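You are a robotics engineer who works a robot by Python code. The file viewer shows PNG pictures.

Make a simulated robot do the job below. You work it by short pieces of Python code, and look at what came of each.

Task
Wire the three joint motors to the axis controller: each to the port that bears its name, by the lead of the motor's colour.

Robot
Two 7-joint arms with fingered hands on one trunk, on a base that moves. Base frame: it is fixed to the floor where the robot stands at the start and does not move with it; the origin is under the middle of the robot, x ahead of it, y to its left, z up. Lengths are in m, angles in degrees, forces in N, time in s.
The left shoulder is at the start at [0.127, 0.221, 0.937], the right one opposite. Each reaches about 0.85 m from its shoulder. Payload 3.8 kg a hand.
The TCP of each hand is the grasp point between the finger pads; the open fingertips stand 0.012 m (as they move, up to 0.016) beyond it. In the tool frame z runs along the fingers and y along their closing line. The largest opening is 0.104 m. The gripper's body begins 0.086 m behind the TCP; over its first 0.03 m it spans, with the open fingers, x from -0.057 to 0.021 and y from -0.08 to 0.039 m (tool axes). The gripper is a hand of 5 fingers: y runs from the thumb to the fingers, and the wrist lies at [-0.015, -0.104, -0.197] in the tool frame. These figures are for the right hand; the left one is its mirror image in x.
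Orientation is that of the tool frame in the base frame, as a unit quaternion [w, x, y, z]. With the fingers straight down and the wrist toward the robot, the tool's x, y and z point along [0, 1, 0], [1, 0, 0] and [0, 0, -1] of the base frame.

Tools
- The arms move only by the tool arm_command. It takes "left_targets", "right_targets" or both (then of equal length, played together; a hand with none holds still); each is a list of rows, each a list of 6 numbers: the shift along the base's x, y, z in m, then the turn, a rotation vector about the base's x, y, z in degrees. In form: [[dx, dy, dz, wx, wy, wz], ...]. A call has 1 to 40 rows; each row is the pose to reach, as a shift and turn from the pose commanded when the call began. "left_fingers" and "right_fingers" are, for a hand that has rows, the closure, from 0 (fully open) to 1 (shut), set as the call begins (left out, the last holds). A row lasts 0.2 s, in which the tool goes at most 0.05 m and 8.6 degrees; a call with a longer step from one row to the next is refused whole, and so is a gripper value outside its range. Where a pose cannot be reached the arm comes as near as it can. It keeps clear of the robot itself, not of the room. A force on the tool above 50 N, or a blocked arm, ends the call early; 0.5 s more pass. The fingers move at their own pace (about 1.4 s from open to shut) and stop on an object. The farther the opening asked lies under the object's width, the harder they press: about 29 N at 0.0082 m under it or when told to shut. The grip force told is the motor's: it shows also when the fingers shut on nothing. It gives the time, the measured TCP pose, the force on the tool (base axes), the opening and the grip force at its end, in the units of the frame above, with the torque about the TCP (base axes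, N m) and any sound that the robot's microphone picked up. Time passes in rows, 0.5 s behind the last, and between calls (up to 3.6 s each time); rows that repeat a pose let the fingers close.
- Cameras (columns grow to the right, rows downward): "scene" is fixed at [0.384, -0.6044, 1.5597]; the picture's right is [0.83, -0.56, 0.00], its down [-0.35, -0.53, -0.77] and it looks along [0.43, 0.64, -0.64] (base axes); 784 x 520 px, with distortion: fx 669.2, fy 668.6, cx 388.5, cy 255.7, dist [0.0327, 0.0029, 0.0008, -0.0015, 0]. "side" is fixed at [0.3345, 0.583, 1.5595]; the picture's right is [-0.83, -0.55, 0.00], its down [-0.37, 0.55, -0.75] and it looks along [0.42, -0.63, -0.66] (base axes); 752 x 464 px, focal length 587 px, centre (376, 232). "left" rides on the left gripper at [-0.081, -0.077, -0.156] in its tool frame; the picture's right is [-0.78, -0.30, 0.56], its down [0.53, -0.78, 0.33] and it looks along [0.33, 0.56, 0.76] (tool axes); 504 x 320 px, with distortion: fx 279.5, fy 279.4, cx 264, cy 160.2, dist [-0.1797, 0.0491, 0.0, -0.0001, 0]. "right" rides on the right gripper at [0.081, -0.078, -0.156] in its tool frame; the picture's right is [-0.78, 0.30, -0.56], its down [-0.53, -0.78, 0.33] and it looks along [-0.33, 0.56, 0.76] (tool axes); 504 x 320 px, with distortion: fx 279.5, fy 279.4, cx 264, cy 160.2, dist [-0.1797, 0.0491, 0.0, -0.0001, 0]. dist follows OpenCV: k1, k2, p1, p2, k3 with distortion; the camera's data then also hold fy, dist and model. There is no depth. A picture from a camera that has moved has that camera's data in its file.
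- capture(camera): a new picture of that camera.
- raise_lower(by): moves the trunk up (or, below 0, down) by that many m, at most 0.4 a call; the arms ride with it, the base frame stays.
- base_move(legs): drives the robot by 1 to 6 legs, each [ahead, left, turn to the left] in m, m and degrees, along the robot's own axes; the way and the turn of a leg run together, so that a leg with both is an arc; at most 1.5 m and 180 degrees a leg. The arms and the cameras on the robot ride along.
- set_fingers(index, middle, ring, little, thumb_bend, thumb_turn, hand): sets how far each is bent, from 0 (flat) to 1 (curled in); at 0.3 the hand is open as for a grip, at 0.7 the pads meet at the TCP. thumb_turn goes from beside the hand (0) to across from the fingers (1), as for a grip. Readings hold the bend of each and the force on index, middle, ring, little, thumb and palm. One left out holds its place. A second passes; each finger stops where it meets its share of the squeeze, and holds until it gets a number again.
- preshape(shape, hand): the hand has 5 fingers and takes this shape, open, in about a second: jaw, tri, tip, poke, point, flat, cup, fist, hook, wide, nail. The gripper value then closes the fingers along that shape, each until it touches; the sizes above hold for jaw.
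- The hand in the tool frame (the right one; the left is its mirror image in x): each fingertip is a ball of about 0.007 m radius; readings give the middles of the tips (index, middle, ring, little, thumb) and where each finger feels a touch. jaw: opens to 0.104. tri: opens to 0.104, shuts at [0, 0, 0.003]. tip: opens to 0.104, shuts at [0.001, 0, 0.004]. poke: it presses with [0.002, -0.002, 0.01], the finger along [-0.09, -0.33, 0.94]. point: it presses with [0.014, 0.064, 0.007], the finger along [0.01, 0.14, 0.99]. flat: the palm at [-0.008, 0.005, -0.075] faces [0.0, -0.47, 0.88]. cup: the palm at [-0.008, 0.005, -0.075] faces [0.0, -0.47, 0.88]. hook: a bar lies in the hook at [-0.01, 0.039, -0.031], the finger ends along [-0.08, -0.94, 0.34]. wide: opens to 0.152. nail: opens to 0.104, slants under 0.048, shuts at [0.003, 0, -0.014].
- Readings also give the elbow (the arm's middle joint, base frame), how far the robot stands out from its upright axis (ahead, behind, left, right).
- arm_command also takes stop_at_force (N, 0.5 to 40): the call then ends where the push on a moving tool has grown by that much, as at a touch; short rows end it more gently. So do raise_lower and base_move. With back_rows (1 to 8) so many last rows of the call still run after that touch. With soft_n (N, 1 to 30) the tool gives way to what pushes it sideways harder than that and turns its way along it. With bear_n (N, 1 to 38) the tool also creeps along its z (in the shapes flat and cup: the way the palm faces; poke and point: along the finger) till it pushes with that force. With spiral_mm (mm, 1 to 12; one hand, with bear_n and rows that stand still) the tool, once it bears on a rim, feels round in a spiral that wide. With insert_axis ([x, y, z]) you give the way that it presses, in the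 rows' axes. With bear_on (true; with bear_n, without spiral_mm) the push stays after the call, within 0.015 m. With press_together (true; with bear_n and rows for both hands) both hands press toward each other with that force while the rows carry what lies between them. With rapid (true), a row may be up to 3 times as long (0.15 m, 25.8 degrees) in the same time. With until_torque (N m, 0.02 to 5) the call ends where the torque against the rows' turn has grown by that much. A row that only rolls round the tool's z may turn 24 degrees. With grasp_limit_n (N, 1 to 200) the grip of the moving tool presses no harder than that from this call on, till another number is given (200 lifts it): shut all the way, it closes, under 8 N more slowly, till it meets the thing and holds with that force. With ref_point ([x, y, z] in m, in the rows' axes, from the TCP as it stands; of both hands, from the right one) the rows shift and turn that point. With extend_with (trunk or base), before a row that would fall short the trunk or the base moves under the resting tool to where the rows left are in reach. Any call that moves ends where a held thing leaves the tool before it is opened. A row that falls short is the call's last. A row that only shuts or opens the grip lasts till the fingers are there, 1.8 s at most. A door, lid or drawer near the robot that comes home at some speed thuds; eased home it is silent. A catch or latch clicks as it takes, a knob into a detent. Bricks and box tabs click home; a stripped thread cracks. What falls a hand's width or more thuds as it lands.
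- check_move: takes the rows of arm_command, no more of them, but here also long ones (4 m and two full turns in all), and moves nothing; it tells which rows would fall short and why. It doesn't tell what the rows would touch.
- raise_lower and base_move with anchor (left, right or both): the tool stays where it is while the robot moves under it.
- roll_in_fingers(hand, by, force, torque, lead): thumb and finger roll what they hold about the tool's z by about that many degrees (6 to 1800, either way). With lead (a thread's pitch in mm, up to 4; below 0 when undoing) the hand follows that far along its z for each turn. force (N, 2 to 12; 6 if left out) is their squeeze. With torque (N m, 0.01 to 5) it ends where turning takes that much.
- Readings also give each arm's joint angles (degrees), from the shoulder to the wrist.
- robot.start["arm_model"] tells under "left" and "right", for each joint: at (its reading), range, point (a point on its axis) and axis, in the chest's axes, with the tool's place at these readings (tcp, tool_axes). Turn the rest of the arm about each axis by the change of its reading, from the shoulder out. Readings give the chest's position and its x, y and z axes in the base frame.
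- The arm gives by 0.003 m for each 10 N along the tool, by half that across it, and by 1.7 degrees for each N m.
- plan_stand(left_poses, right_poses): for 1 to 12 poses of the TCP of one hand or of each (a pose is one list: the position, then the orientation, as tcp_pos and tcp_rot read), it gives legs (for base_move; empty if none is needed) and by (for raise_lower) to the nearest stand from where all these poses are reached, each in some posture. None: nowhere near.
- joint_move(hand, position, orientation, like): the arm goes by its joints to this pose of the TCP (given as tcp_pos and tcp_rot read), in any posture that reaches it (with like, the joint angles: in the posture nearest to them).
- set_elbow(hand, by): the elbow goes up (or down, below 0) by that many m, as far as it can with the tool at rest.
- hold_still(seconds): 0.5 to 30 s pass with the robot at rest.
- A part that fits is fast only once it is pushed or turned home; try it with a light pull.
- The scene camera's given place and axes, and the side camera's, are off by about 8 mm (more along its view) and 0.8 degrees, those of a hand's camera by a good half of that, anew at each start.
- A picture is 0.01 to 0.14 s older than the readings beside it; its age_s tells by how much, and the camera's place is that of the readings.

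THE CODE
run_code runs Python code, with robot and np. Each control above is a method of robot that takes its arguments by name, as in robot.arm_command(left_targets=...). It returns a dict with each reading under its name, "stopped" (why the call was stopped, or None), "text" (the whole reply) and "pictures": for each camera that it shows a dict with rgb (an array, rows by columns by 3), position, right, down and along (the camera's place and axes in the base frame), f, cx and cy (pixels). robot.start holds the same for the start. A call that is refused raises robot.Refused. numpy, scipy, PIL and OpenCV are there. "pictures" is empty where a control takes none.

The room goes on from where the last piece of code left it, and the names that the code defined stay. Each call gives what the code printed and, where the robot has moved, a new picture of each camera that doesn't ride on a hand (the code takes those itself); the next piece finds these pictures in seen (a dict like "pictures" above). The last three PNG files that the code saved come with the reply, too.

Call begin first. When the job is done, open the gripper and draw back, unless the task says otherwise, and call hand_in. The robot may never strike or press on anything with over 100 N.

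Request:
begin()

```text
The code runs in /workdir/runs/start0.
time: 0.0
left_tcp_pos: [0.4568, 0.0787, 1.054]
left_tcp_rot: [0.0, 0.707, 0.708, 0.0]
left_force: [-0.2, -0.3, 0.0]
left_wrist_torque: [-0.06, 0.0, 0.0]
left_grip_width: 0.1038
left_grasp_force: 0.1
left_shape: jaw
left_bend: [0.3, 0.3, 0.3, 0.3, 0.3, 0.97]
left_finger forces: [0.0, 0.0, 0.0, 0.0, 0.1, 0.1]
left_fingertips: [[-0.0061, 0.057, 0.0025], [0.0109, 0.0588, 0.0042], [0.0279, 0.0595, 0.0003], [0.0429, 0.0566, -0.0182], [-0.0001, -0.059, 0.0026]]
left_joint angles: [142.9, 35.3, -60.8, 109.5, 91.3, -115.2, 72.8]
left_elbow: [0.3408, 0.3649, 1.0695]
right_tcp_pos: [0.4972, -0.3192, 0.949]
right_tcp_rot: [0.0, 0.707, 0.707, 0.0]
right_force: [0.3, 0.8, 0.0]
right_wrist_torque: [-0.01, 0.0, 0.04]
right_grip_width: 0.1038
right_grasp_force: 0.0
right_shape: jaw
right_bend: [0.3, 0.3, 0.3, 0.3, 0.3, 0.97]
right_finger forces: [0.1, 0.0, 0.0, 0.0, 0.1, 0.0]
right_fingertips: [[0.0057, 0.0579, 0.003], [-0.0112, 0.0594, 0.0047], [-0.0281, 0.0591, -0.0009], [-0.0424, 0.0572, -0.0188], [0.0005, -0.059, 0.002]]
right_joint angles: [85.3, 71.8, -15.6, 121.1, -99.9, 106.3, -144.1]
right_elbow: [0.2276, -0.4959, 0.9153]
trunk travel left (down, up): [-0.05, 0.406]
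robot x, y, heading: [0.0038, -0.0002, 0.2]
stands out: [0.573, 0.316, 0.442, 0.572]
chest position: [0.091, -0.0004, 0.953]
chest axes: [[0.9097, 0.0, -0.4153], [0.0, 1.0, 0.0001], [0.4153, 0.0, 0.9097]]
at 0 s; pictures: scene, side
```

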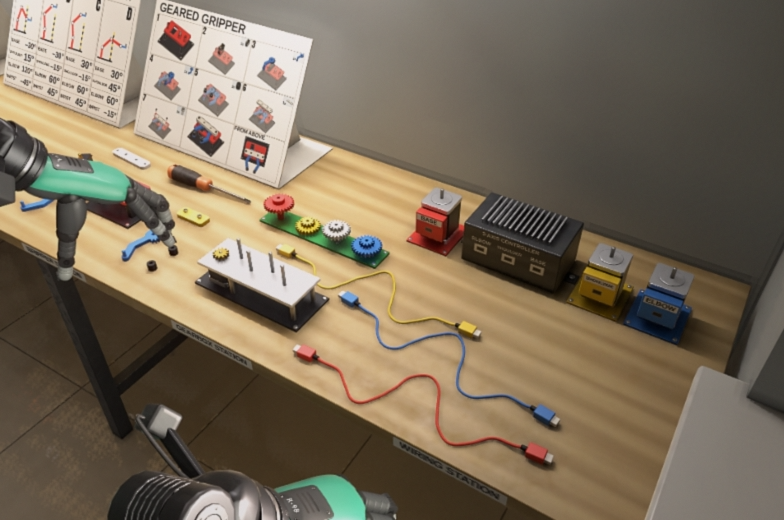

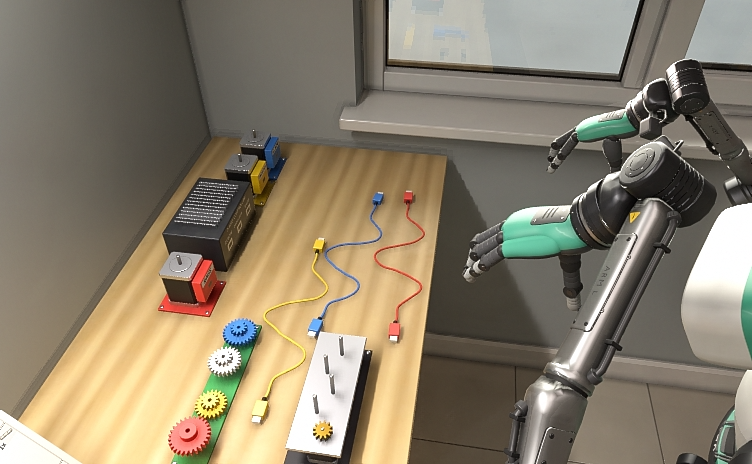

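```python
from PIL import Image
import cv2, json
st=robot.start
for k,v in st.items():
    if k not in('pictures','text'): print(k,v)
for c,p in st['pictures'].items():
    print(c,{k:v for k,v in p.items() if k!='rgb'})
def crop(p,box,s,name):
    im=Image.fromarray(p['rgb'] if isinstance(p,dict) else p).crop(box)
    im=im.resize((int(im.width*s),int(im.height*s)),Image.BICUBIC); im.save(name); 
crop(st['pictures']['scene'],(390,170,710,360),4,'a.png')
crop(st['pictures']['side'],(140,110,450,440),3,'b.png')
crop(st['pictures']['scene'],(260,230,580,480),4,'c.png')
```

```text
stopped None
time 0.0
left_tcp_pos [0.4568, 0.0787, 1.054]
left_tcp_rot [0.0, 0.707, 0.708, 0.0]
left_force [-0.2, -0.3, 0.0]
left_wrist_torque [-0.06, 0.0, 0.0]
left_grip_width 0.1038
left_grasp_force 0.1
left_shape jaw
left_bend [0.3, 0.3, 0.3, 0.3, 0.3, 0.97]
left_finger forces [0.0, 0.0, 0.0, 0.0, 0.1, 0.1]
left_fingertips [[-0.0061, 0.057, 0.0025], [0.0109, 0.0588, 0.0042], [0.0279, 0.0595, 0.0003], [0.0429, 0.0566, -0.0182], [-0.0001, -0.059, 0.0026]]
left_joint angles [142.9, 35.3, -60.8, 109.5, 91.3, -115.2, 72.8]
left_elbow [0.3408, 0.3649, 1.0695]
right_tcp_pos [0.4972, -0.3192, 0.949]
right_tcp_rot [0.0, 0.707, 0.707, 0.0]
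right_force [0.3, 0.8, 0.0]
right_wrist_torque [-0.01, 0.0, 0.04]
right_grip_width 0.1038
right_grasp_force 0.0
right_shape jaw
right_bend [0.3, 0.3, 0.3, 0.3, 0.3, 0.97]
right_finger forces [0.1, 0.0, 0.0, 0.0, 0.1, 0.0]
right_fingertips [[0.0057, 0.0579, 0.003], [-0.0112, 0.0594, 0.0047], [-0.0281, 0.0591, -0.0009], [-0.0424, 0.0572, -0.0188], [0.0005, -0.059, 0.002]]
right_joint angles [85.3, 71.8, -15.6, 121.1, -99.9, 106.3, -144.1]
right_elbow [0.2276, -0.4959, 0.9153]
trunk travel left (down, up) [-0.05, 0.406]
robot x, y, heading [0.0038, -0.0002, 0.2]
stands out [0.573, 0.316, 0.442, 0.572]
chest position [0.091, -0.0004, 0.953]
chest axes [[0.9097, 0.0, -0.4153], [0.0, 1.0, 0.0001], [0.4153, 0.0, 0.9097]]
arm_model {'left': {'at': [142.86, 35.25, -60.76, 109.54, 91.28, -115.17, 72.76], 'range': [[-66.0, 170.0], [-23.0, 147.0], [-147.0, 147.0], [2.0, 144.0], [-164.0, 164.0], [-115.0, 115.0], [-172.0, 172.0]], 'point': [[0.0396, 0.1521, 0.0001], [0.0396, 0.2212, 0.0001], [0.0828, 0.2717, 0.0572], [0.1809, 0.3686, 0.2109], [0.1681, 0.2869, 0.2819], [0.1133, 0.0941, 0.3797], [0.1617, 0.0941, 0.3535]], 'axis': [[0.0, -1.0, 0.0001], [-0.7974, 0.0001, 0.6034], [-0.4928, -0.5772, -0.6512], [0.8659, -0.3989, -0.3017], [0.2455, 0.8646, -0.4385], [-0.4551, -0.2966, -0.8396], [-0.8791, -0.0005, 0.4767]], 'slides': [False, False, False, False, False, False, False], 'tcp': [0.2903, 0.0792, 0.2437], 'tool_axes': [[-0.0006, 1.0, -0.0001], [0.9097, 0.0006, 0.4152], [0.4152, 0.0002, -0.9097]]}, 'right': {'at': [85.34, 71.76, -15.6, 121.15, -99.88, 106.33, -144.06], 'range': [[-66.0, 170.0], [-23.0, 147.0], [-147.0, 147.0], [2.0, 144.0], [-164.0, 164.0], [-115.0, 115.0], [-172.0, 172.0]], 'point': [[0.0396, -0.152, 0.0001], [0.0396, -0.221, 0.0001], [0.0669, -0.3043, -0.0021], [0.1405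, -0.4959, 0.0206], [0.1664, -0.4595, 0.12], [0.1939, -0.3339, 0.3023], [0.2422, -0.3339, 0.276]], 'axis': [[0.0, -1.0, 0.0001], [-0.0808, 0.0, -0.9967], [0.312, -0.9497, -0.0252], [-0.89, -0.3015, 0.342], [0.1231, 0.5633, 0.817], [-0.2797, 0.8096, -0.516], [0.8791, -0.0001, -0.4766]], 'slides': [False, False, False, False, False, False, False], 'tcp': [0.3708, -0.3189, 0.1662], 'tool_axes': [[0.0, 1.0, -0.0001], [0.9097, 0.0001, 0.4153], [0.4153, -0.0001, -0.9097]]}}
scene {'position': array([ 0.384 , -0.6044,  1.5597]), 'right': array([ 0.8318, -0.5551,  0.    ]), 'down': array([-0.3546, -0.5314, -0.7693]), 'along': array([ 0.427 ,  0.6399, -0.6389]), 'f': 669.2, 'cx': 388.5, 'cy': 255.7, 'fy': 668.6, 'dist': array([ 0.0327,  0.0029,  0.0008, -0.0015,  0.    ]), 'model': 'radial', 'age_s': 0.028}
right {'position': array([ 0.4187, -0.2382,  1.1048]), 'right': array([ 0.2967, -0.7761,  0.5565]), 'down': array([-0.777 , -0.535 , -0.3318]), 'along': array([ 0.5552, -0.3339, -0.7618]), 'f': 279.5, 'cx': 264.0, 'cy': 160.2, 'fy': 279.4, 'dist': array([-1.797e-01,  4.910e-02,  0.000e+00, -1.000e-04,  0.000e+00]), 'model': 'radial', 'age_s': 0.038}
left {'position': array([ 0.3782, -0.0033,  1.2086]), 'right': array([-0.2962, -0.7765, -0.5562]), 'down': array([-0.7784,  0.5337, -0.3306]), 'along': array([ 0.5535,  0.335 , -0.7625]), 'f': 279.5, 'cx': 264.0, 'cy': 160.2, 'fy': 279.4, 'dist': array([-1.797e-01,  4.910e-02,  0.000e+00, -1.000e-04,  0.000e+00]), 'model': 'radial', 'age_s': 0.045}
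side {'position': array([0.3345, 0.583 , 1.5595]), 'right': array([-0.8331, -0.5531,  0.    ]), 'down': array([-0.3651,  0.5501, -0.7511]), 'along': array([ 0.4154, -0.6258, -0.6602]), 'f': 587.1, 'cx': 376.0, 'cy': 232.0, 'age_s': 0.046}
at 0 s; pictures: a.png, b.png, c.png
```

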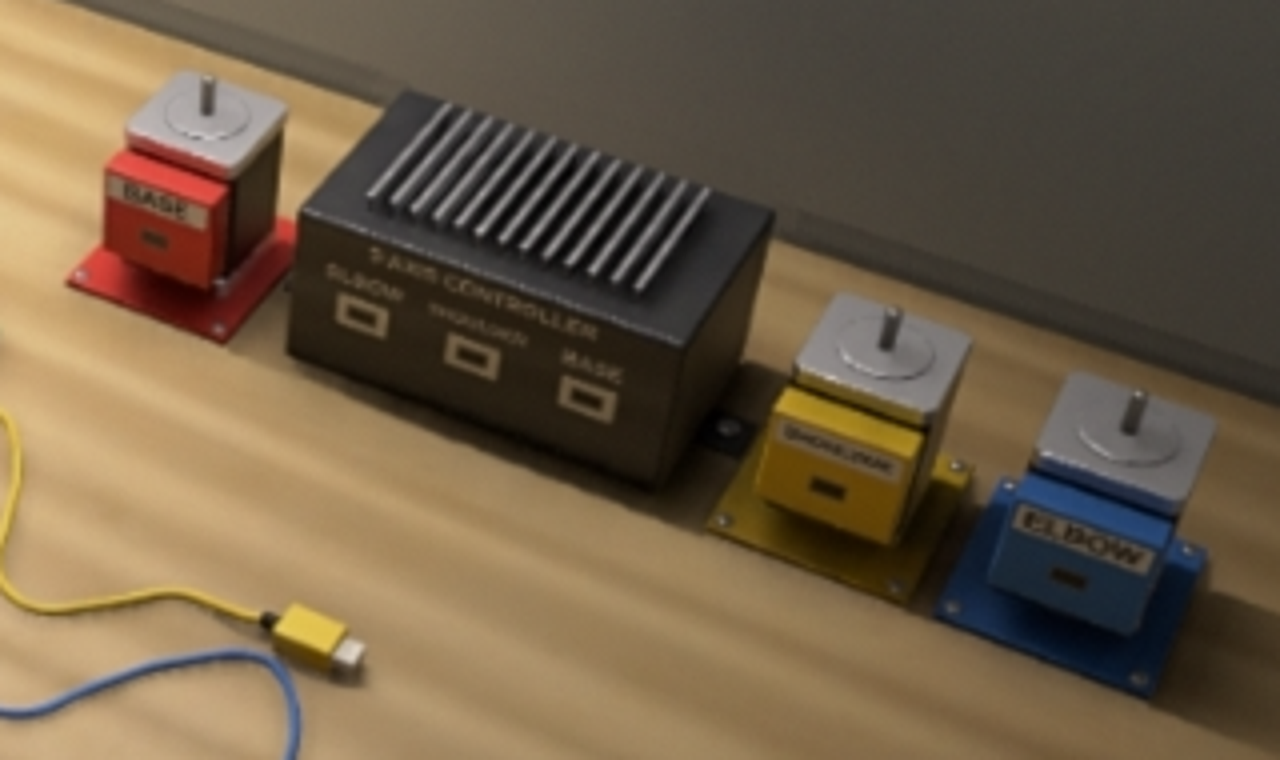

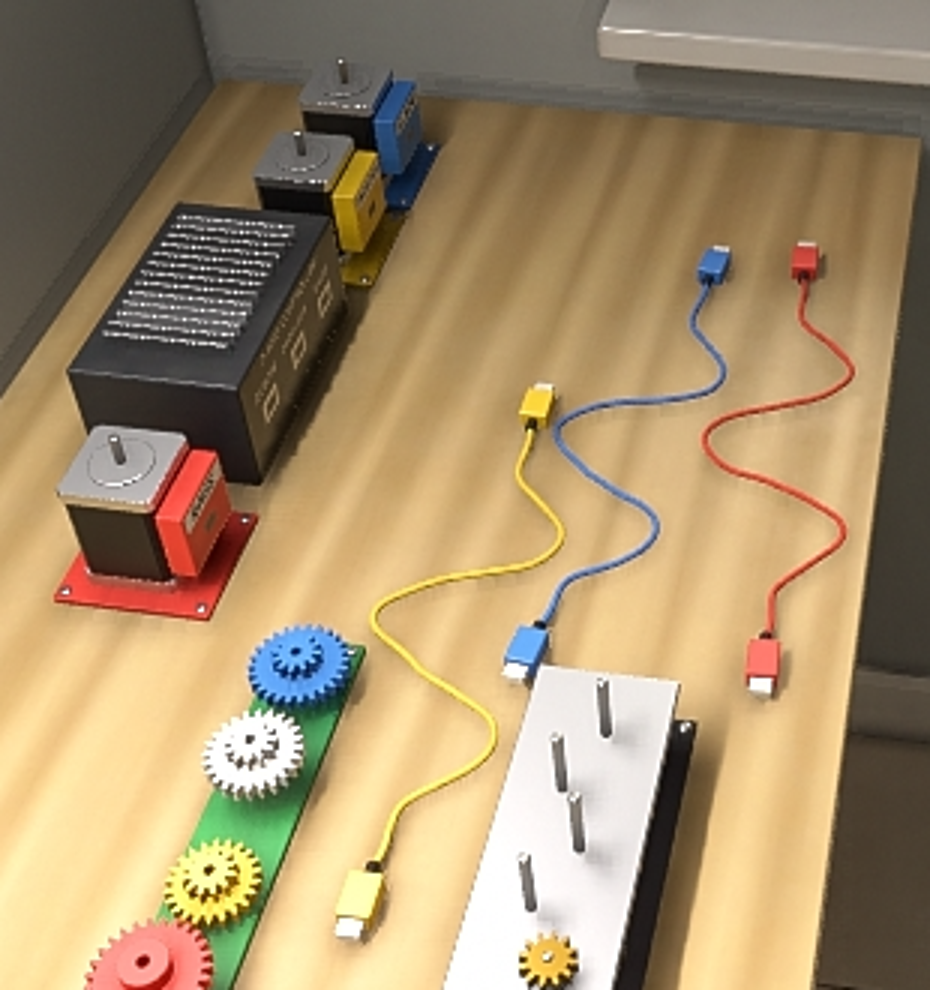

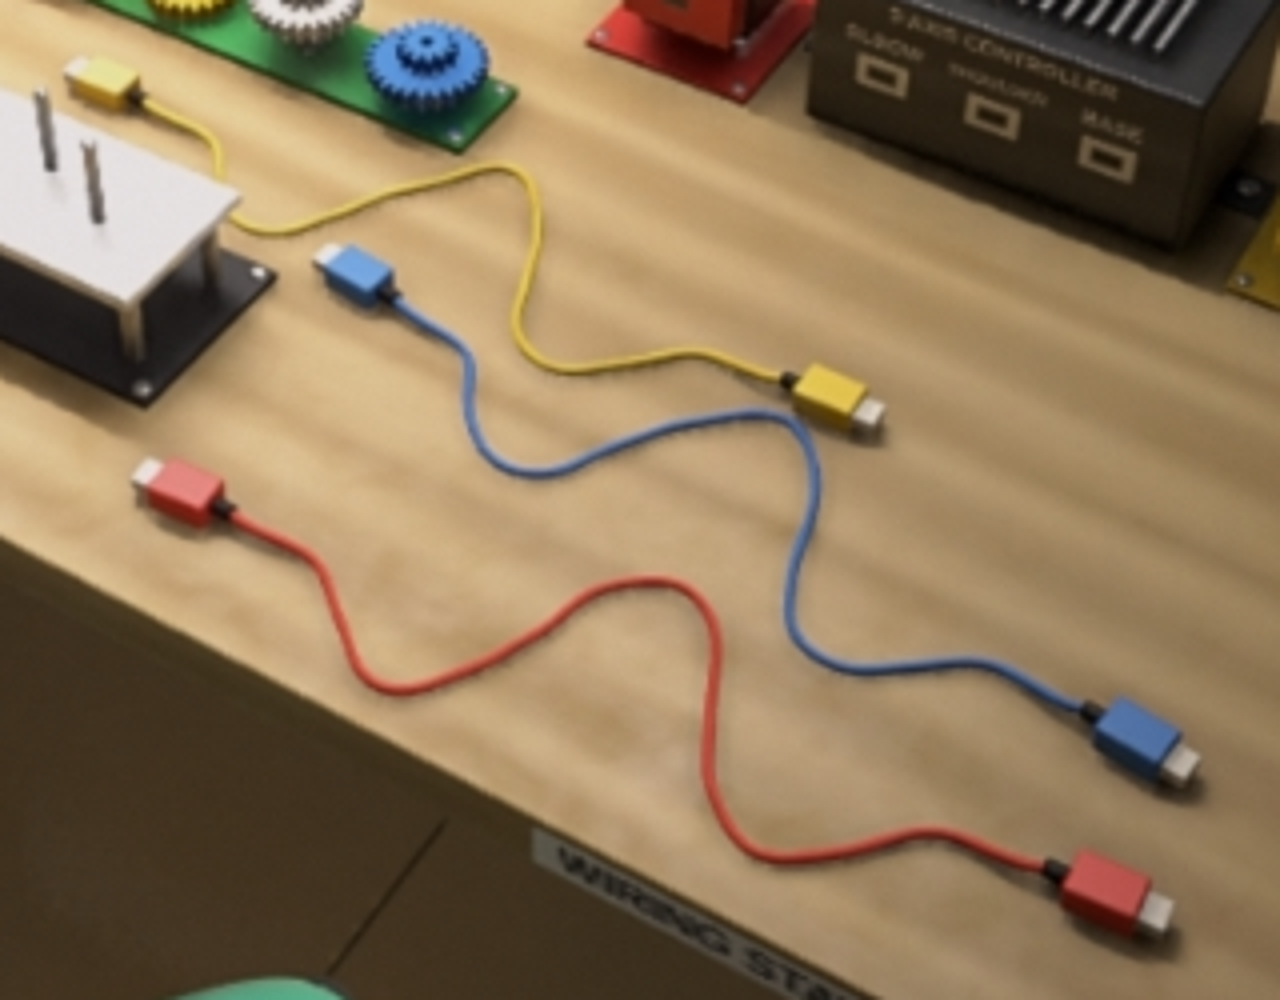

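```python
from scipy.spatial.transform import Rotation as Rot
from scipy.optimize import least_squares
np.set_printoptions(precision=4,suppress=True,linewidth=160)
def KD(p):
    K=np.array([[p['f'],0,p['cx']],[0,p.get('fy',p['f']),p['cy']],[0,0,1.]])
    return K,np.array(p.get('dist',np.zeros(5)),float)
def camR(p):
    R=np.array([p['right'],p['down'],p['along']],float).T
    u,s,vt=np.linalg.svd(R); return u@vt
def ray(p,uv):
    K,D=KD(p)
    n=cv2.undistortPointsIter(np.array([[uv]],float),K,D,None,None,(cv2.TERM_CRITERIA_COUNT|cv2.TERM_CRITERIA_EPS,100,1e-10))[0,0]
    d=camR(p)@np.array([n[0],n[1],1]); return np.array(p['position'],float),d/np.linalg.norm(d)
def proj(p,X):
    K,D=KD(p); X=np.atleast_2d(X).astype(float)
    Xc=(X-p['position'])@camR(p)
    return cv2.projectPoints(Xc,np.zeros(3),np.zeros(3),K,D)[0][:,0]
def tri(obs):
    A=np.zeros((3,3));b=np.zeros(3);rs=[]
    for p,uv in obs:
        o,d=ray(p,uv);M=np.eye(3)-np.outer(d,d);A+=M;b+=M@o;rs.append((o,M))
    X=np.linalg.solve(A,b);return X,[round(float(np.linalg.norm(M@(X-o))),4) for o,M in rs]
def onpl(p,uv,ax,val):
    o,d=ray(p,uv);return o+d*(val-o[ax])/d[ax]
S0=st['pictures']['scene'];D0=st['pictures']['side']
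fa=lambda x,y:(390+x/4-.5,170+y/4-.5)
fb=lambda x,y:(140+x/3-.5,110+y/3-.5)
fc=lambda x,y:(260+x/4-.5,230+y/4-.5)
pts={'redL':(fc(182,485),fb(763,655)),'redR':(fc(1105,882),fb(805,258)),'blueL':(fc(360,268),fb(528,643)),'blueR':(fc(1138,730),fb(714,262)),
'yelL':(fc(108,77),fb(360,892)),'yelR':(fc(830,390),fb(537,400)),
'pE':(fa(362,317),fb(271,405)),'pS':(fa(472,357),fb(298,350)),'pB':(fa(587,399),fb(324,298)),'mB':(fa(154,240),fb(211,523)),
'shaftR':(fa(208,80),fb(114,438)),'shaftY':(fa(892,311),fb(299,135)),'shaftB':(fa(1138,394),fb(342,62)),
'scr1':(fa(82,275),fb(203,608)),'scr2':(fa(218,329),fb(246,519)),'cFL':(fa(300,210),fb(236,388)),'cFR':(fa(683,347),fb(330,214)),'cBL':(fa(405,90),fb(69,371)),'cBR':(fa(776,213),fb(178,204))}
for k,(a,b) in pts.items(): print(k,*tri([(S0,a),(D0,b)]))
crop(st['pictures']['right'],(0,0,504,320),2,'a.png');crop(st['pictures']['left'],(0,0,504,320),2,'b.png')
```

```text
redL [0.6603 0.0425 0.7949] [0.0028, 0.0028]
redR [ 0.8302 -0.2811  0.7931] [0.0041, 0.0041]
blueL [0.7768 0.107  0.7947] [0.0048, 0.0048]
blueR [ 0.8824 -0.2424  0.7926] [0.0045, 0.0045]
yelL [0.7477 0.2777 0.7951] [0.0044, 0.0044]
yelR [ 0.8959 -0.0561  0.7944] [0.004, 0.004]
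pE [1.0147 0.0596 0.8202] [0.0057, 0.0057]
pS [1.0363 0.0122 0.8208] [0.0053, 0.0053]
pB [ 1.0577 -0.0357  0.8217] [0.005, 0.005]
mB [0.9711 0.1535 0.8212] [0.0058, 0.0058]
shaftR [1.012  0.1718 0.8822] [0.0056, 0.0056]
shaftY [ 1.1397 -0.1104  0.881 ] [0.0063, 0.0063]
shaftB [ 1.1791 -0.1974  0.8813] [0.0059, 0.0059]
scr1 [0.9543 0.1851 0.7878] [0.0059, 0.0059]
scr2 [0.9843 0.1197 0.7869] [0.0052, 0.0052]
cFL [1.0019 0.0914 0.8643] [0.0053, 0.0053]
cFR [ 1.0726 -0.0671  0.8653] [0.0045, 0.0045]
cBL [1.0977 0.1352 0.8644] [0.0063, 0.0063]
cBR [ 1.1713 -0.0229  0.8624] [0.0061, 0.0061]
at 0 s; pictures: a.png, b.png
```

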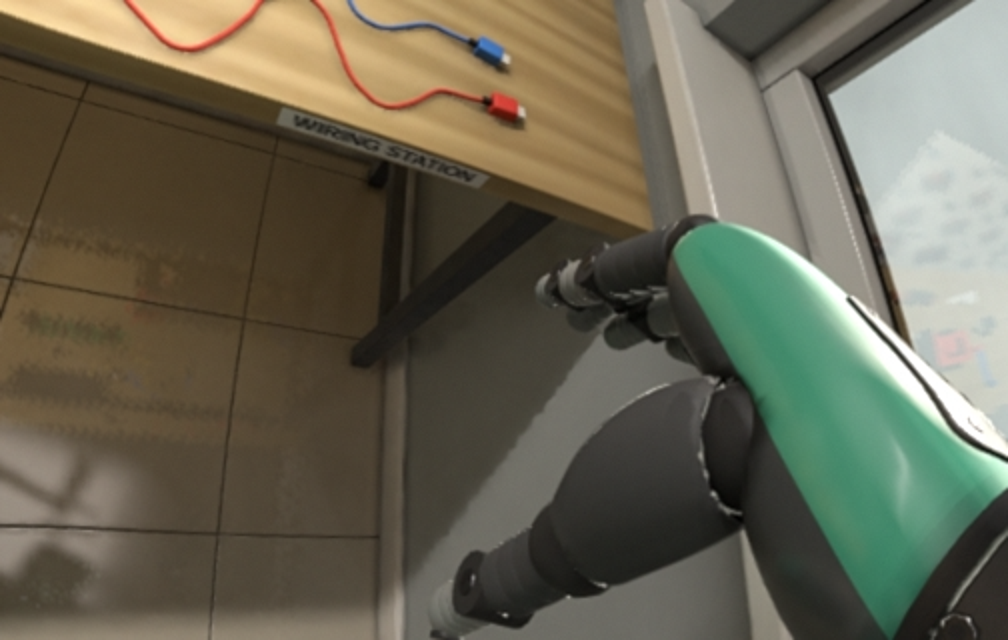

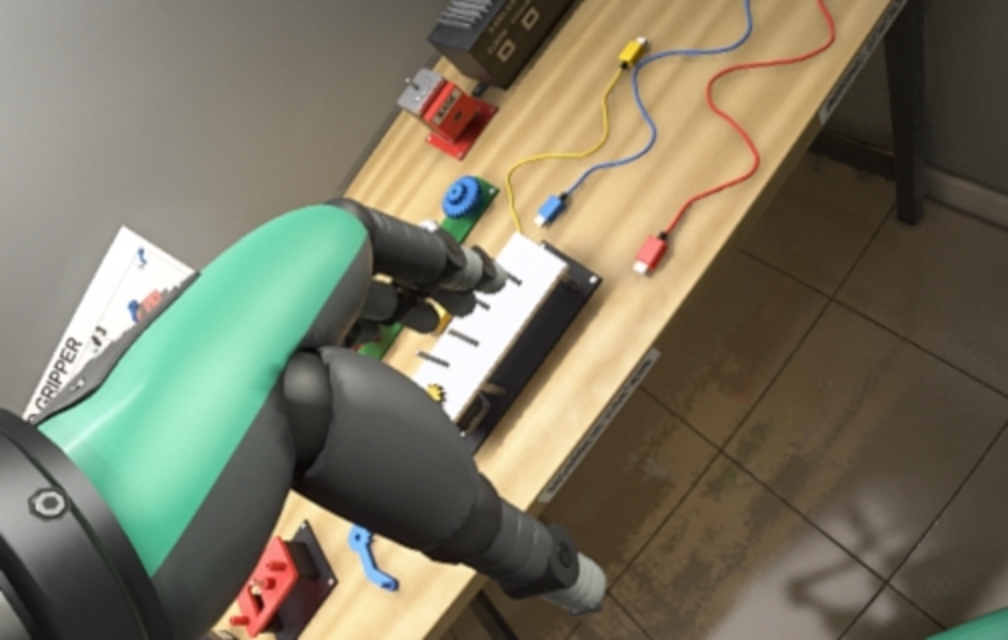

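```python
TZ=0.785
e1=onpl(D0,(447,155),2,TZ);e2=onpl(D0,(410,463),2,TZ);e3=onpl(D0,(212,137),2,TZ)
f1=onpl(S0,(0,232),2,TZ);f2=onpl(S0,(545,519),2,TZ)
print(e1,e2,e3,f1,f2)
print(np.degrees(np.arctan2(*(e1-e2)[[0,1]]*[1,-1])),np.degrees(np.arctan2(*(f2-f1)[[0,1]]*[1,-1])))
TH=np.radians(24.0)
def setB(th):
    global B,U,V,Z
    U=np.array([np.cos(th),np.sin(th),0]);V=np.array([-np.sin(th),np.cos(th),0]);Z=np.array([0,0,1.]);B=np.array([U,V,Z]).T
setB(TH)
for n,x in dict(e1=e1,e2=e2,e3=e3,f1=f1,f2=f2).items():print(n,x@B)
s,r=tri([(S0,(700,367)),(D0,(340,120))]);print('sill',s@B,r)
for k,(a,b) in pts.items(): print(k,tri([(S0,a),(D0,b)])[0]@B)
print(onpl(D0,(752,160),2,s[2])@B, onpl(S0,(650,519),2,s[2])@B)
# gearbox, gear rack
for n,a,b in [('gbx top FR',fc(130,300),fb(680,684)),('gbx top BR',fc(240,199),fb(540,667)),('pin',fc(88,142),fb(603,680)),('bluegear',fc(427,42),fb(296,655))]:
    X,r=tri([(S0,a),(D0,b)]);print(n,X@B,r)
```

```text
[ 0.8344 -0.4715  0.785 ] [0.5156 0.2253 0.785 ] [ 1.3514 -0.2226  0.785 ] [0.3373 0.6323 0.785 ] [ 0.7812 -0.3546  0.785 ]
24.581594461507283 24.221835216451186
e1 [ 0.5705 -0.7701  0.785 ]
e2 [ 0.5627 -0.0039  0.785 ]
e3 [ 1.144 -0.753  0.785]
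f1 [0.5653 0.4404 0.785 ]
f2 [ 0.5695 -0.6417  0.785 ]
sill [ 0.8198 -0.7396  0.8763] [0.0046, 0.0046]
redL [ 0.6205 -0.2298  0.7949]
redR [ 0.6441 -0.5945  0.7931]
blueL [ 0.7531 -0.2182  0.7947]
blueR [ 0.7075 -0.5803  0.7926]
yelL [ 0.796  -0.0504  0.7951]
yelR [ 0.7957 -0.4156  0.7944]
pE [ 0.9512 -0.3582  0.8202]
pS [ 0.9517 -0.4103  0.8208]
pB [ 0.9518 -0.4628  0.8217]
mB [ 0.9496 -0.2548  0.8212]
shaftR [ 0.9944 -0.2547  0.8822]
shaftY [ 0.9963 -0.5644  0.881 ]
shaftB [ 0.9969 -0.6599  0.8813]
scr1 [ 0.947  -0.2191  0.7878]
scr2 [ 0.9479 -0.291   0.7869]
cFL [ 0.9525 -0.324   0.8643]
cFR [ 0.9525 -0.4976  0.8653]
cBL [ 1.0578 -0.3229  0.8644]
cBR [ 1.0607 -0.4974  0.8624]
[-0.0503 -0.7183  0.8763] [ 0.5758 -0.7445  0.8763]
gbx top FR [ 0.659  -0.1757  0.831 ] [0.0052, 0.0052]
gbx top BR [ 0.7327 -0.1752  0.8291] [0.0037, 0.0037]
pin [ 0.6889 -0.1373  0.8741] [0.0038, 0.0038]
bluegear [ 0.8702 -0.1733  0.8159] [0.0059, 0.0059]
at 0 s; pictures: none, as the robot has not moved
```

```python
setB(np.radians(24.4))
AM=st['arm_model']
def q2R(q): return Rot.from_quat([q[1],q[2],q[3],q[0]]).as_matrix()
def R2q(R):
    q=Rot.from_matrix(R).as_quat();return [float(q[3]),float(q[0]),float(q[1]),float(q[2])]
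def rod(a,t):
    K=np.array([[0,-a[2],a[1]],[a[2],0,-a[0]],[-a[1],a[0],0]]);return np.eye(3)+np.sin(t)*K+(1-np.cos(t))*K@K
def fk(h,q,cp,cR):
    m=AM[h];R=np.eye(3);t=np.zeros(3);P=[];A=[]
    for i in range(7):
        a=np.array(m['axis'][i]);a/=np.linalg.norm(a);p=np.array(m['point'][i])
        P.append(cp+cR@(R@p+t));A.append(cR@R@a)
        Ri=rod(a,np.radians(q[i]-m['at'][i]));t=t+R@(p-Ri@p);R=R@Ri
    return cp+cR@(R@np.array(m['tcp'])+t),cR@R@np.array(m['tool_axes']).T,np.array(P),np.array(A)
def chest(r): return np.array(r['chest position']),np.array(r['chest axes']).T
def ik(h,p,R,cp,cR,q0,it=60):
    rg=np.array(AM[h]['range']);q=np.array(q0,float)
    for k in range(it):
        x,Rx,P,A=fk(h,q,cp,cR)
        e=np.r_[p-x,0.3*Rot.from_matrix(R@Rx.T).as_rotvec()]
        J=np.r_[np.cross(A,x-P).T,0.3*A.T]
        mid=rg.mean(1);half=(rg[:,1]-rg[:,0])/2
        g=-((q-mid)/half)**7*0.15
        Jp=J.T@np.linalg.inv(J@J.T+1e-4*np.eye(6))
        dq=Jp@e+(np.eye(7)-Jp@J)@g*(k<it-8)
        dq*=min(1,0.4/np.abs(dq).max())
        q=np.clip(q+np.degrees(dq),rg[:,0],rg[:,1])
    x,Rx,P,A=fk(h,q,cp,cR)
    err=np.linalg.norm(np.r_[p-x,0.3*Rot.from_matrix(R@Rx.T).as_rotvec()])
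    return q,err,np.minimum(q-rg[:,0],rg[:,1]-q).min(),P
def show(r,h=None):
    global last
    last=r
    print('t',r['time'],'stopped',r['stopped'])
    for s in ([h] if h else ['left','right']):
        print(s,'uvz',np.array(r[s+'_tcp_pos'])@B,'F',np.array(r[s+'_force'])@B,'T',np.array(r[s+'_wrist_torque'])@B,'w',r[s+'_grip_width'],'g',r[s+'_grasp_force'],'ff',r[s+'_finger forces'])
        print('   q',r[s+'_joint angles'],'elbow',np.array(r[s+'_elbow'])@B)
r=robot.raise_lower(by=0.2);print(r['text']);last=r
print(fk('right',r['right_joint angles'],*chest(r))[:2])
```

```text
time: 3.1
left_tcp_pos: [0.457, 0.08, 1.2514]
left_tcp_rot: [-0.002, 0.707, 0.708, -0.001]
left_force: [0.6, -1.3, 0.4]
left_wrist_torque: [0.0, 0.01, 0.0]
left_grip_width: 0.1038
left_grasp_force: 0.0
left_shape: jaw
left_bend: [0.3, 0.3, 0.3, 0.3, 0.3, 0.97]
left_finger forces: [0.1, 0.1, 0.0, 0.1, 0.0, 0.0]
left_fingertips: [[-0.0061, 0.057, 0.0025], [0.0109, 0.0588, 0.0042], [0.0279, 0.0595, 0.0003], [0.0429, 0.0566, -0.0182], [-0.0001, -0.059, 0.0026]]
left_joint angles: [108.8, 30.0, -54.7, 102.6, 72.4, -115.1, 62.0]
left_elbow: [0.297, 0.3448, 1.2487]
right_tcp_pos: [0.4977, -0.318, 1.1476]
right_tcp_rot: [-0.001, 0.707, 0.708, 0.001]
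right_force: [0.5, -0.6, -1.2]
right_wrist_torque: [-0.03, 0.03, 0.02]
right_grip_width: 0.1038
right_grasp_force: 0.1
right_shape: jaw
right_bend: [0.3, 0.3, 0.3, 0.3, 0.3, 0.97]
right_finger forces: [0.1, 0.0, 0.0, 0.0, 0.0, 0.1]
right_fingertips: [[0.0057, 0.0579, 0.003], [-0.0112, 0.0594, 0.0047], [-0.0281, 0.0591, -0.0009], [-0.0424, 0.0572, -0.0188], [0.0005, -0.059, 0.002]]
right_joint angles: [75.6, 66.6, -34.6, 109.7, -108.5, 96.1, -148.2]
right_elbow: [0.1731, -0.4804, 1.1501]
trunk travel left (down, up): [-0.25, 0.206]
robot x, y, heading: [0.0039, -0.0002, 0.2]
stands out: [0.574, 0.316, 0.422, 0.559]
chest position: [0.0046, 0.0003, 1.1764]
chest axes: [[0.9934, 0.0, -0.1148], [0.0, 1.0, 0.0002], [0.1148, -0.0001, 0.9934]]
(array([ 0.4982, -0.3183,  1.1478]), array([[-0.0008,  1.    ,  0.0002],
       [ 1.    ,  0.0008,  0.0047],
       [ 0.0048,  0.0002, -1.    ]]))
at 3 s; pictures: scene, side
```

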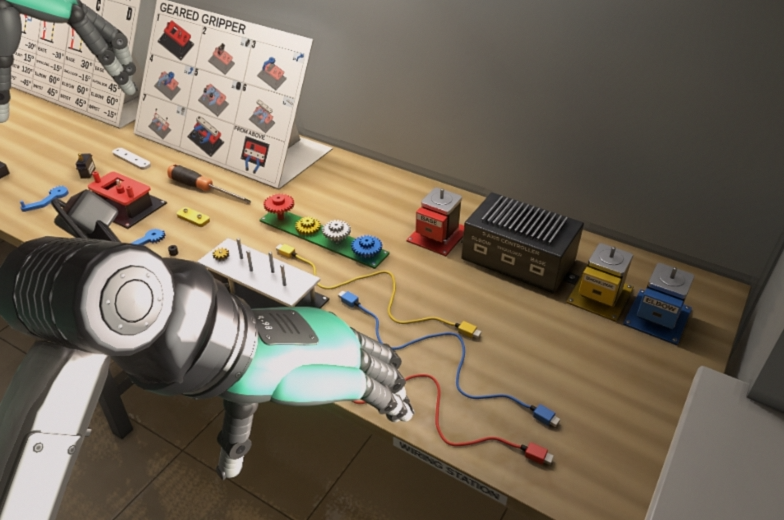

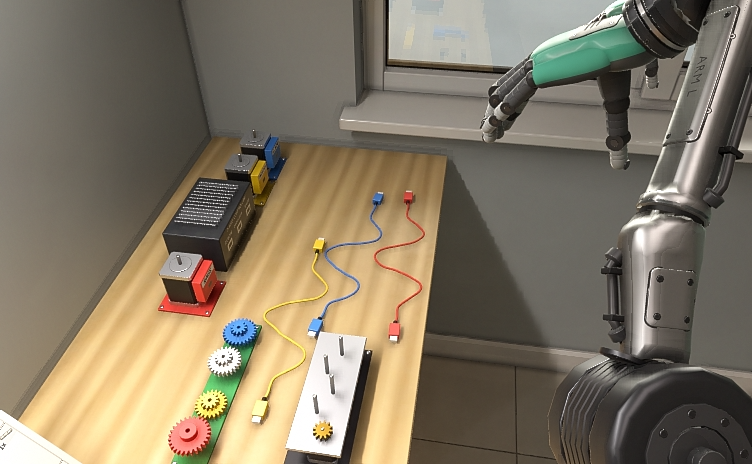

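```python
ims=[]
for sh in ['tri','tip','nail']:
    r=robot.preshape(shape=sh,hand='right');print(sh,r['right_grip_width'],r['right_bend'],r['right_fingertips'])
    for c in [0.6,0.8]:
        r=robot.arm_command(right_targets=[[0]*6],right_fingers=c);print(' ',c,r['right_grip_width'],r['right_bend'],r['right_fingertips'])
    print(r['pictures'].keys())
    a=robot.capture(camera='right')['pictures']['right']['rgb'];b=robot.capture(camera='scene')['pictures']['scene']['rgb']
    ims.append(np.hstack([a,b[200:520,100:500]]))
Image.fromarray(np.vstack(ims)).save('a.png')
```

```text
tri 0.102 [0.31, 0.3, 0.93, 0.93, 0.3, 0.97] [[0.0083, 0.0581, 0.0035], [-0.009, 0.0582, 0.004], [-0.0255, -0.0072, -0.0515], [-0.037, -0.0082, -0.0559], [0.0005, -0.059, 0.002]]
  0.6 0.0401 [0.54, 0.54, 0.95, 0.96, 0.54, 1.0] [[0.0092, 0.0267, 0.0035], [-0.0088, 0.0278, 0.0038], [-0.0253, -0.0065, -0.0549], [-0.0359, -0.0084, -0.0619], [-0.0003, -0.0277, 0.0032]]
  0.8 0.0201 [0.63, 0.63, 0.95, 0.96, 0.62, 1.0] [[0.0078, 0.0155, 0.0037], [-0.0094, 0.0157, 0.0043], [-0.0241, -0.007, -0.0561], [-0.037, -0.0088, -0.0614], [0.0008, -0.0169, 0.002]]
dict_keys([])
tip 0.0947 [0.32, 0.92, 0.95, 0.96, 0.34, 0.98] [[0.0015, 0.0547, 0.0023], [-0.0089, -0.0032, -0.045], [-0.0247, -0.0068, -0.0552], [-0.0369, -0.008, -0.0623], [-0.0002, -0.0591, 0.002]]
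  0.6 0.0424 [0.54, 0.93, 0.95, 0.96, 0.53, 1.0] [[0.0001, 0.0273, 0.0044], [-0.0085, -0.003, -0.0467], [-0.0247, -0.0068, -0.0552], [-0.0356, -0.0084, -0.0604], [-0.0002, -0.0289, 0.0023]]
  0.8 0.0201 [0.63, 0.93, 0.95, 0.96, 0.62, 1.0] [[0.0014, 0.0155, 0.0038], [-0.0085, -0.003, -0.0467], [-0.0247, -0.0073, -0.056], [-0.036, -0.0078, -0.0622], [-0.0001, -0.0171, 0.0025]]
dict_keys([])
nail 0.0991 [0.3, 0.93, 0.95, 0.96, 0.33, 0.97] [[-0.0004, 0.0579, 0.0016], [-0.0085, -0.003, -0.0467], [-0.0249, -0.0073, -0.0548], [-0.036, -0.0078, -0.0622], [-0.0008, -0.0586, 0.0026]]
  0.6 0.042 [0.63, 0.93, 0.95, 0.96, 0.41, 1.0] [[0.0023, 0.0276, -0.0146], [-0.0085, -0.003, -0.0467], [-0.0249, -0.0073, -0.0548], [-0.0366, -0.0079, -0.0622], [0.0011, -0.0294, -0.0151]]
  0.8 0.0206 [0.72, 0.93, 0.95, 0.96, 0.5, 1.0] [[0.0025, 0.0166, -0.0136], [-0.0085, -0.003, -0.0467], [-0.0254, -0.0071, -0.0561], [-0.0356, -0.0071, -0.0617], [0.0023, -0.0173, -0.015]]
dict_keys([])
at 15 s; pictures: scene, side, a.png
```

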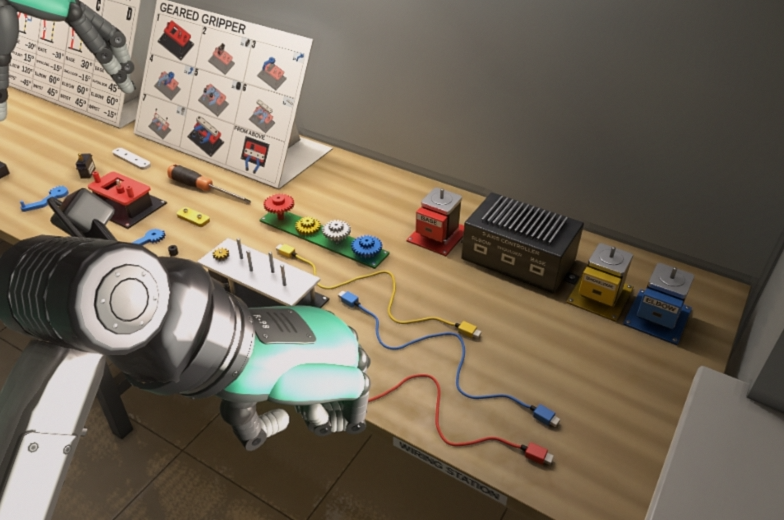

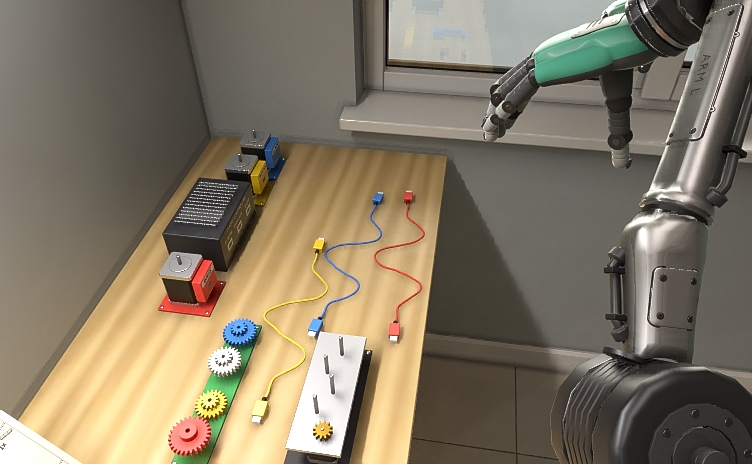

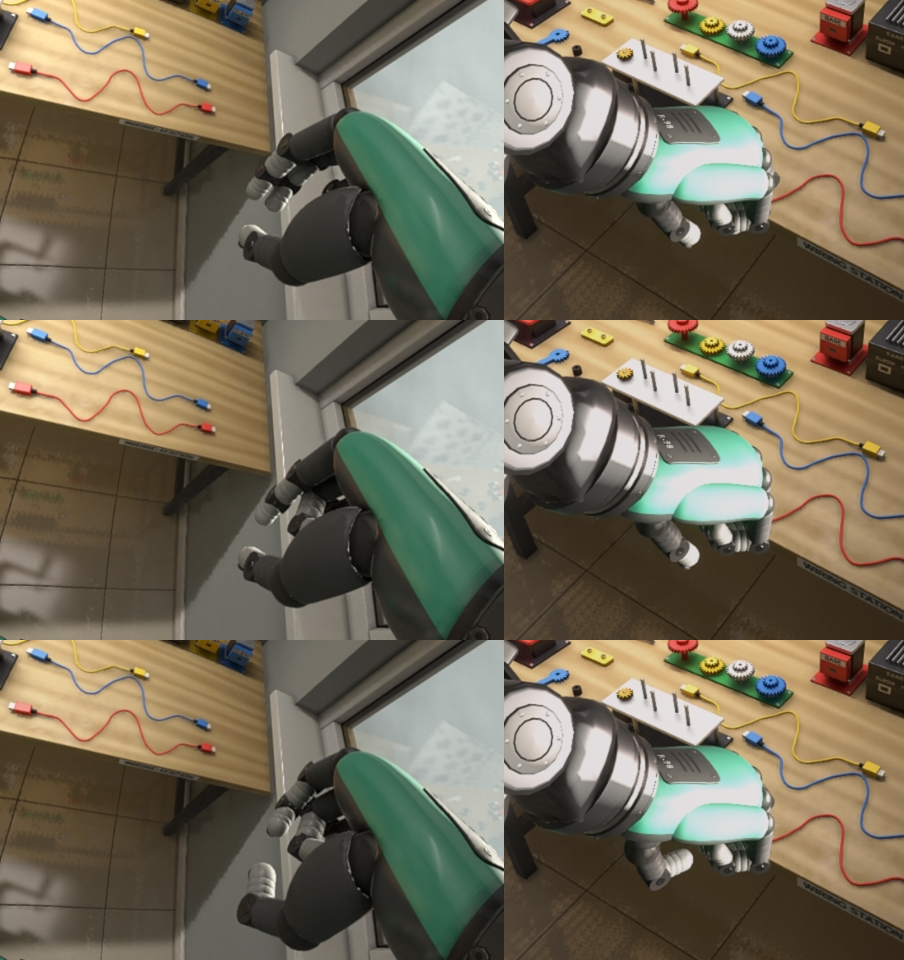

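```python
robot.preshape(shape='tri',hand='right')
def Rtool(yaw,tilt=0,h='right'):
    # yaw: direction the held plug points (deg from +u, ccw); tilt: fingers lean toward that direction
    d=np.cos(np.radians(yaw))*U+np.sin(np.radians(yaw))*V
    t=np.radians(tilt);z=-Z*np.cos(t)+d*np.sin(t);x=d*np.cos(t)+Z*np.sin(t)
    if h=='left':x=-x
    return np.array([x,np.cross(z,x),z]).T
def W(u,v,z):return B@np.array([u,v,z])
def stand(u,v,hd,cz):
    f=(cz-0.953)/(1.1764-0.953);cx=0.087+(0.0007-0.087)*f;pit=np.radians(24.5+(6.6-24.5)*f)
    Rz=rod(Z,np.radians(24.4+hd));return W(u,v,0)+Rz@np.array([cx,0,cz]),Rz@rod(np.array([0,1.,0]),pit)
rng=np.random.default_rng(0)
def iks(h,p,R,cp,cR,n=8):
    rg=np.array(AM[h]['range']);out=[]
    for i in range(n):
        q0=rg[:,0]+(rg[:,1]-rg[:,0])*rng.uniform(.15,.85,7)
        q,e,m,P=ik(h,p,R,cp,cR,q0,50)
        if e<0.002: out.append((m,q,P))
    out.sort(key=lambda a:-a[0]);return out
import time;t0=time.time()
for (u,v,hd,cz) in [(0.3,-0.25,0,1.1),(0.3,-0.2,-15,1.1),(0.33,-0.25,0,1.176),(0.3,-0.25,0,1.0)]:
    cp,cR=stand(u,v,hd,cz);print('stand',u,v,hd,cz)
    for n,p,yaw in [('mB',(0.93,-0.255,0.825),0),('pS',(0.93,-0.41,0.825),0),('mE',(0.93,-0.66,0.825),0),('redL',(0.62,-0.23,0.8),90),('blueL',(0.75,-0.22,0.8),90),('yelL',(0.8,-0.05,0.8),90),('yelR',(0.8,-0.415,0.8),-90),('yelRrev',(0.8,-0.415,0.8),90),('redRrev',(0.64,-0.6,0.8),90)]:
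        o=iks('right',W(*p),Rtool(yaw,5),cp,cR,6)
        print('  ',n,[(round(a[0]),a[1].round().astype(int).tolist(),(a[2][3]@B).round(2).tolist()) for a in o[:1]])
print(time.time()-t0)
```

```text
stand 0.3 -0.25 0 1.1
   mB []
   pS [(18, [109, 13, -115, 63, 78, -97, 140], [0.66, -0.51, 1.11])]
   mE [(18, [59, -1, 16, 71, 133, 97, -114], [0.6, -0.48, 0.91])]
   redL [(5, [93, 24, -105, 139, -145, 98, -62], [0.64, -0.56, 1.04])]
   blueL [(25, [81, 28, -88, 119, 32, -88, 92], [0.62, -0.58, 0.99])]
   yelL [(16, [86, -7, -90, 79, 36, -83, 90], [0.64, -0.41, 1.01])]
   yelR [(11, [104, 24, -110, 66, -60, 104, 42], [0.65, -0.57, 1.09])]
   yelRrev [(19, [72, 63, -75, 125, 40, -67, 69], [0.51, -0.72, 1.02])]
   redRrev [(0, [40, 123, -65, 144, 33, -19, 76], [0.32, -0.73, 1.22])]
stand 0.3 -0.2 -15 1.1
   mB []
   pS [(7, [77, -16, -36, 38, -12, -105, 103], [0.58, -0.4, 0.99])]
   mE [(24, [78, 5, -24, 38, -12, -91, 84], [0.57, -0.52, 0.99])]
   redL [(7, [2, -1, -52, 137, 155, 96, -155], [0.28, -0.39, 0.8])]
   blueL [(26, [97, 18, -101, 113, -138, 73, -88], [0.57, -0.57, 1.06])]
   yelL [(6, [94, -17, -99, 75, -134, 72, -92], [0.6, -0.39, 1.04])]
   yelR [(5, [102, -1, -114, 39, -62, 110, 24], [0.6, -0.48, 1.07])]
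   yelRrev [(32, [87, 48, -89, 112, 48, -59, 61], [0.46, -0.68, 1.03])]
   redRrev [(14, [82, 96, -89, 130, 65, -38, 30], [0.23, -0.71, 1.09])]
stand 0.33 -0.25 0 1.176
   mB []
   pS [(21, [91, 12, -110, 57, -111, 94, -39], [0.66, -0.5, 1.13])]
   mE [(24, [47, 1, 14, 65, -44, -90, 74], [0.58, -0.48, 0.97])]
   redL [(12, [79, 23, -115, 132, 21, -92, 121], [0.63, -0.56, 1.08])]
   blueL [(28, [21, 11, -49, 113, -8, -87, 52], [0.46, -0.51, 0.89])]
   yelL [(14, [59, -9, -80, 72, 14, -80, 81], [0.6, -0.4, 1.0])]
   yelR [(17, [90, 20, -114, 59, -63, 98, 37], [0.65, -0.54, 1.13])]
   yelRrev [(26, [5, 7, -7, 118, 4, -78, 12], [0.39, -0.5, 0.88])]
   redRrev [(8, [61, 108, -100, 136, 20, -25, 72], [0.31, -0.76, 1.2])]
stand 0.3 -0.25 0 1.0
   mB []
   pS [(12, [133, 19, -117, 78, -91, 103, -37], [0.67, -0.54, 1.08])]
   mE [(13, [74, -10, 25, 84, -63, -102, 48], [0.65, -0.43, 0.83])]
   redL []
   blueL [(8, [89, 24, -71, 128, 40, -107, 88], [0.67, -0.56, 0.89])]
   yelL [(15, [95, -8, -76, 89, 36, -100, 86], [0.68, -0.4, 0.92])]
   yelR [(8, [128, 31, -113, 82, -49, 107, 50], [0.66, -0.6, 1.05])]
   yelRrev [(8, [85, 67, -62, 136, -125, 80, -113], [0.54, -0.73, 0.94])]
   redRrev []
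13.076504945755005
at 16 s; pictures: scene, side
```

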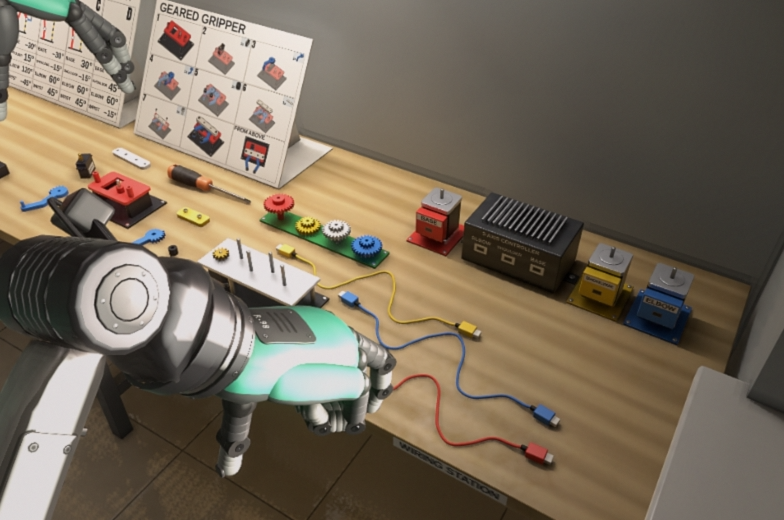

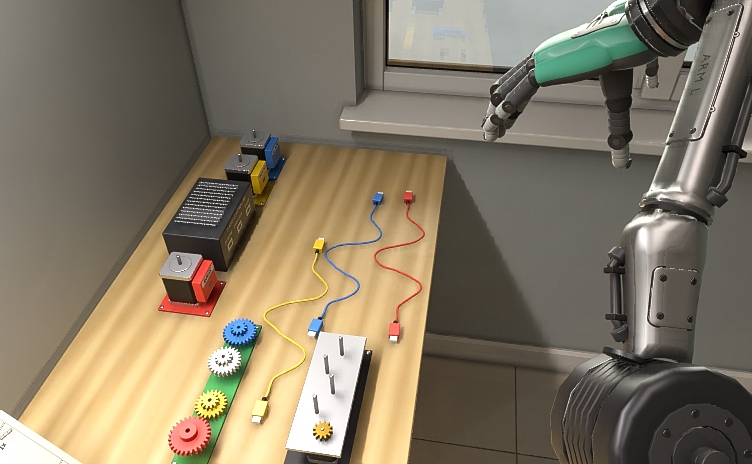

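```python
qseed=[90,15,-110,70,-110,90,-40]
tests=[('mB',(0.935,-0.255,0.825),0),('pE',(0.935,-0.358,0.825),0),('pB',(0.935,-0.46,0.825),0),('mS',(0.935,-0.565,0.825),0),('mE',(0.935,-0.66,0.825),0),('redL',(0.62,-0.23,0.8),90),('blueL',(0.75,-0.22,0.8),90),('yelL',(0.8,-0.05,0.8),90),('yelR',(0.8,-0.415,0.8),-90),('bluR',(0.707,-0.58,0.8),-90),('redR',(0.64,-0.6,0.8),-90)]
print([t[0] for t in tests])
for u in (0.33,0.38):
  for v in (-0.08,-0.16):
    for hd in (0,-15):
      for cz in (1.1,1.18,1.25):
        cp,cR=stand(u,v,hd,cz);o=[]
        for n,p,yaw in tests:
            q0=np.array(qseed,float)+np.array([0,0,0,0,-0.4,0,-0.7])*yaw
            q,e,m,P=ik('right',W(*p),Rtool(yaw,5),cp,cR,q0,50);o.append(round(m) if e<0.002 else -1)
        print(u,v,hd,cz,o)
```

```text
['mB', 'pE', 'pB', 'mS', 'mE', 'redL', 'blueL', 'yelL', 'yelR', 'bluR', 'redR']
0.33 -0.08 0 1.1 [18, 19, 23, 29, 38, -1, 4, 28, 10, 5, 3]
0.33 -0.08 0 1.18 [23, 27, 32, 40, 31, -1, 7, 20, 14, 15, 16]
0.33 -0.08 0 1.25 [9, 34, 34, -1, -1, -1, 0, 16, 10, 21, 24]
0.33 -0.08 -15 1.1 [16, 22, 27, 34, 23, -1, 16, 29, 8, 8, 8]
0.33 -0.08 -15 1.18 [-1, 19, 27, -1, -1, -1, 14, 24, -1, 13, 15]
0.33 -0.08 -15 1.25 [-1, -1, -1, -1, -1, -1, 8, 20, -1, -1, 20]
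0.33 -0.16 0 1.1 [16, 18, 20, 24, 31, -1, 9, 31, 13, 7, 4]
0.33 -0.16 0 1.18 [20, 24, 28, 34, 41, -1, 10, 26, 15, 16, 16]
0.33 -0.16 0 1.25 [-1, 21, 35, 31, -1, -1, 4, 22, 15, 21, 24]
0.33 -0.16 -15 1.1 [-1, 19, 23, 28, 35, -1, 21, 14, 10, 10, 9]
0.33 -0.16 -15 1.18 [-1, -1, 21, 24, -1, 3, 16, 12, 7, 14, 16]
0.33 -0.16 -15 1.25 [-1, -1, -1, -1, -1, -1, 10, 8, -1, 17, 20]
0.38 -0.08 0 1.1 [17, 17, 20, 26, 35, -1, -1, 20, 11, 3, 6]
0.38 -0.08 0 1.18 [21, 24, 28, 36, 41, -1, 0, 18, 16, 15, 17]
0.38 -0.08 0 1.25 [27, 31, 37, 40, 27, -1, -1, 12, 20, 23, 26]
0.38 -0.08 -15 1.1 [18, 21, 24, 30, 38, -1, 6, 30, 12, 8, 6]
0.38 -0.08 -15 1.18 [19, 27, 32, 39, 23, -1, 8, 21, 13, 15, 15]
0.38 -0.08 -15 1.25 [-1, 20, 26, -1, -1, -1, 1, 15, -1, 19, 22]
0.38 -0.16 0 1.1 [16, 17, 17, 21, 27, -1, 1, 30, 14, 5, 6]
0.38 -0.16 0 1.18 [19, 22, 25, 30, 38, -1, 5, 25, 18, 16, 17]
0.38 -0.16 0 1.25 [19, 28, 32, 39, 40, -1, -1, 19, 21, 23, 26]
0.38 -0.16 -15 1.1 [11, 19, 22, 25, 31, -1, 12, 15, 14, 10, 8]
0.38 -0.16 -15 1.18 [3, 22, 28, 34, 40, 1, 11, 14, 15, 16, 16]
0.38 -0.16 -15 1.25 [-1, -1, 23, 22, -1, -1, 4, 11, 9, 20, 22]
at 16 s; pictures: none, as the robot has not moved
```

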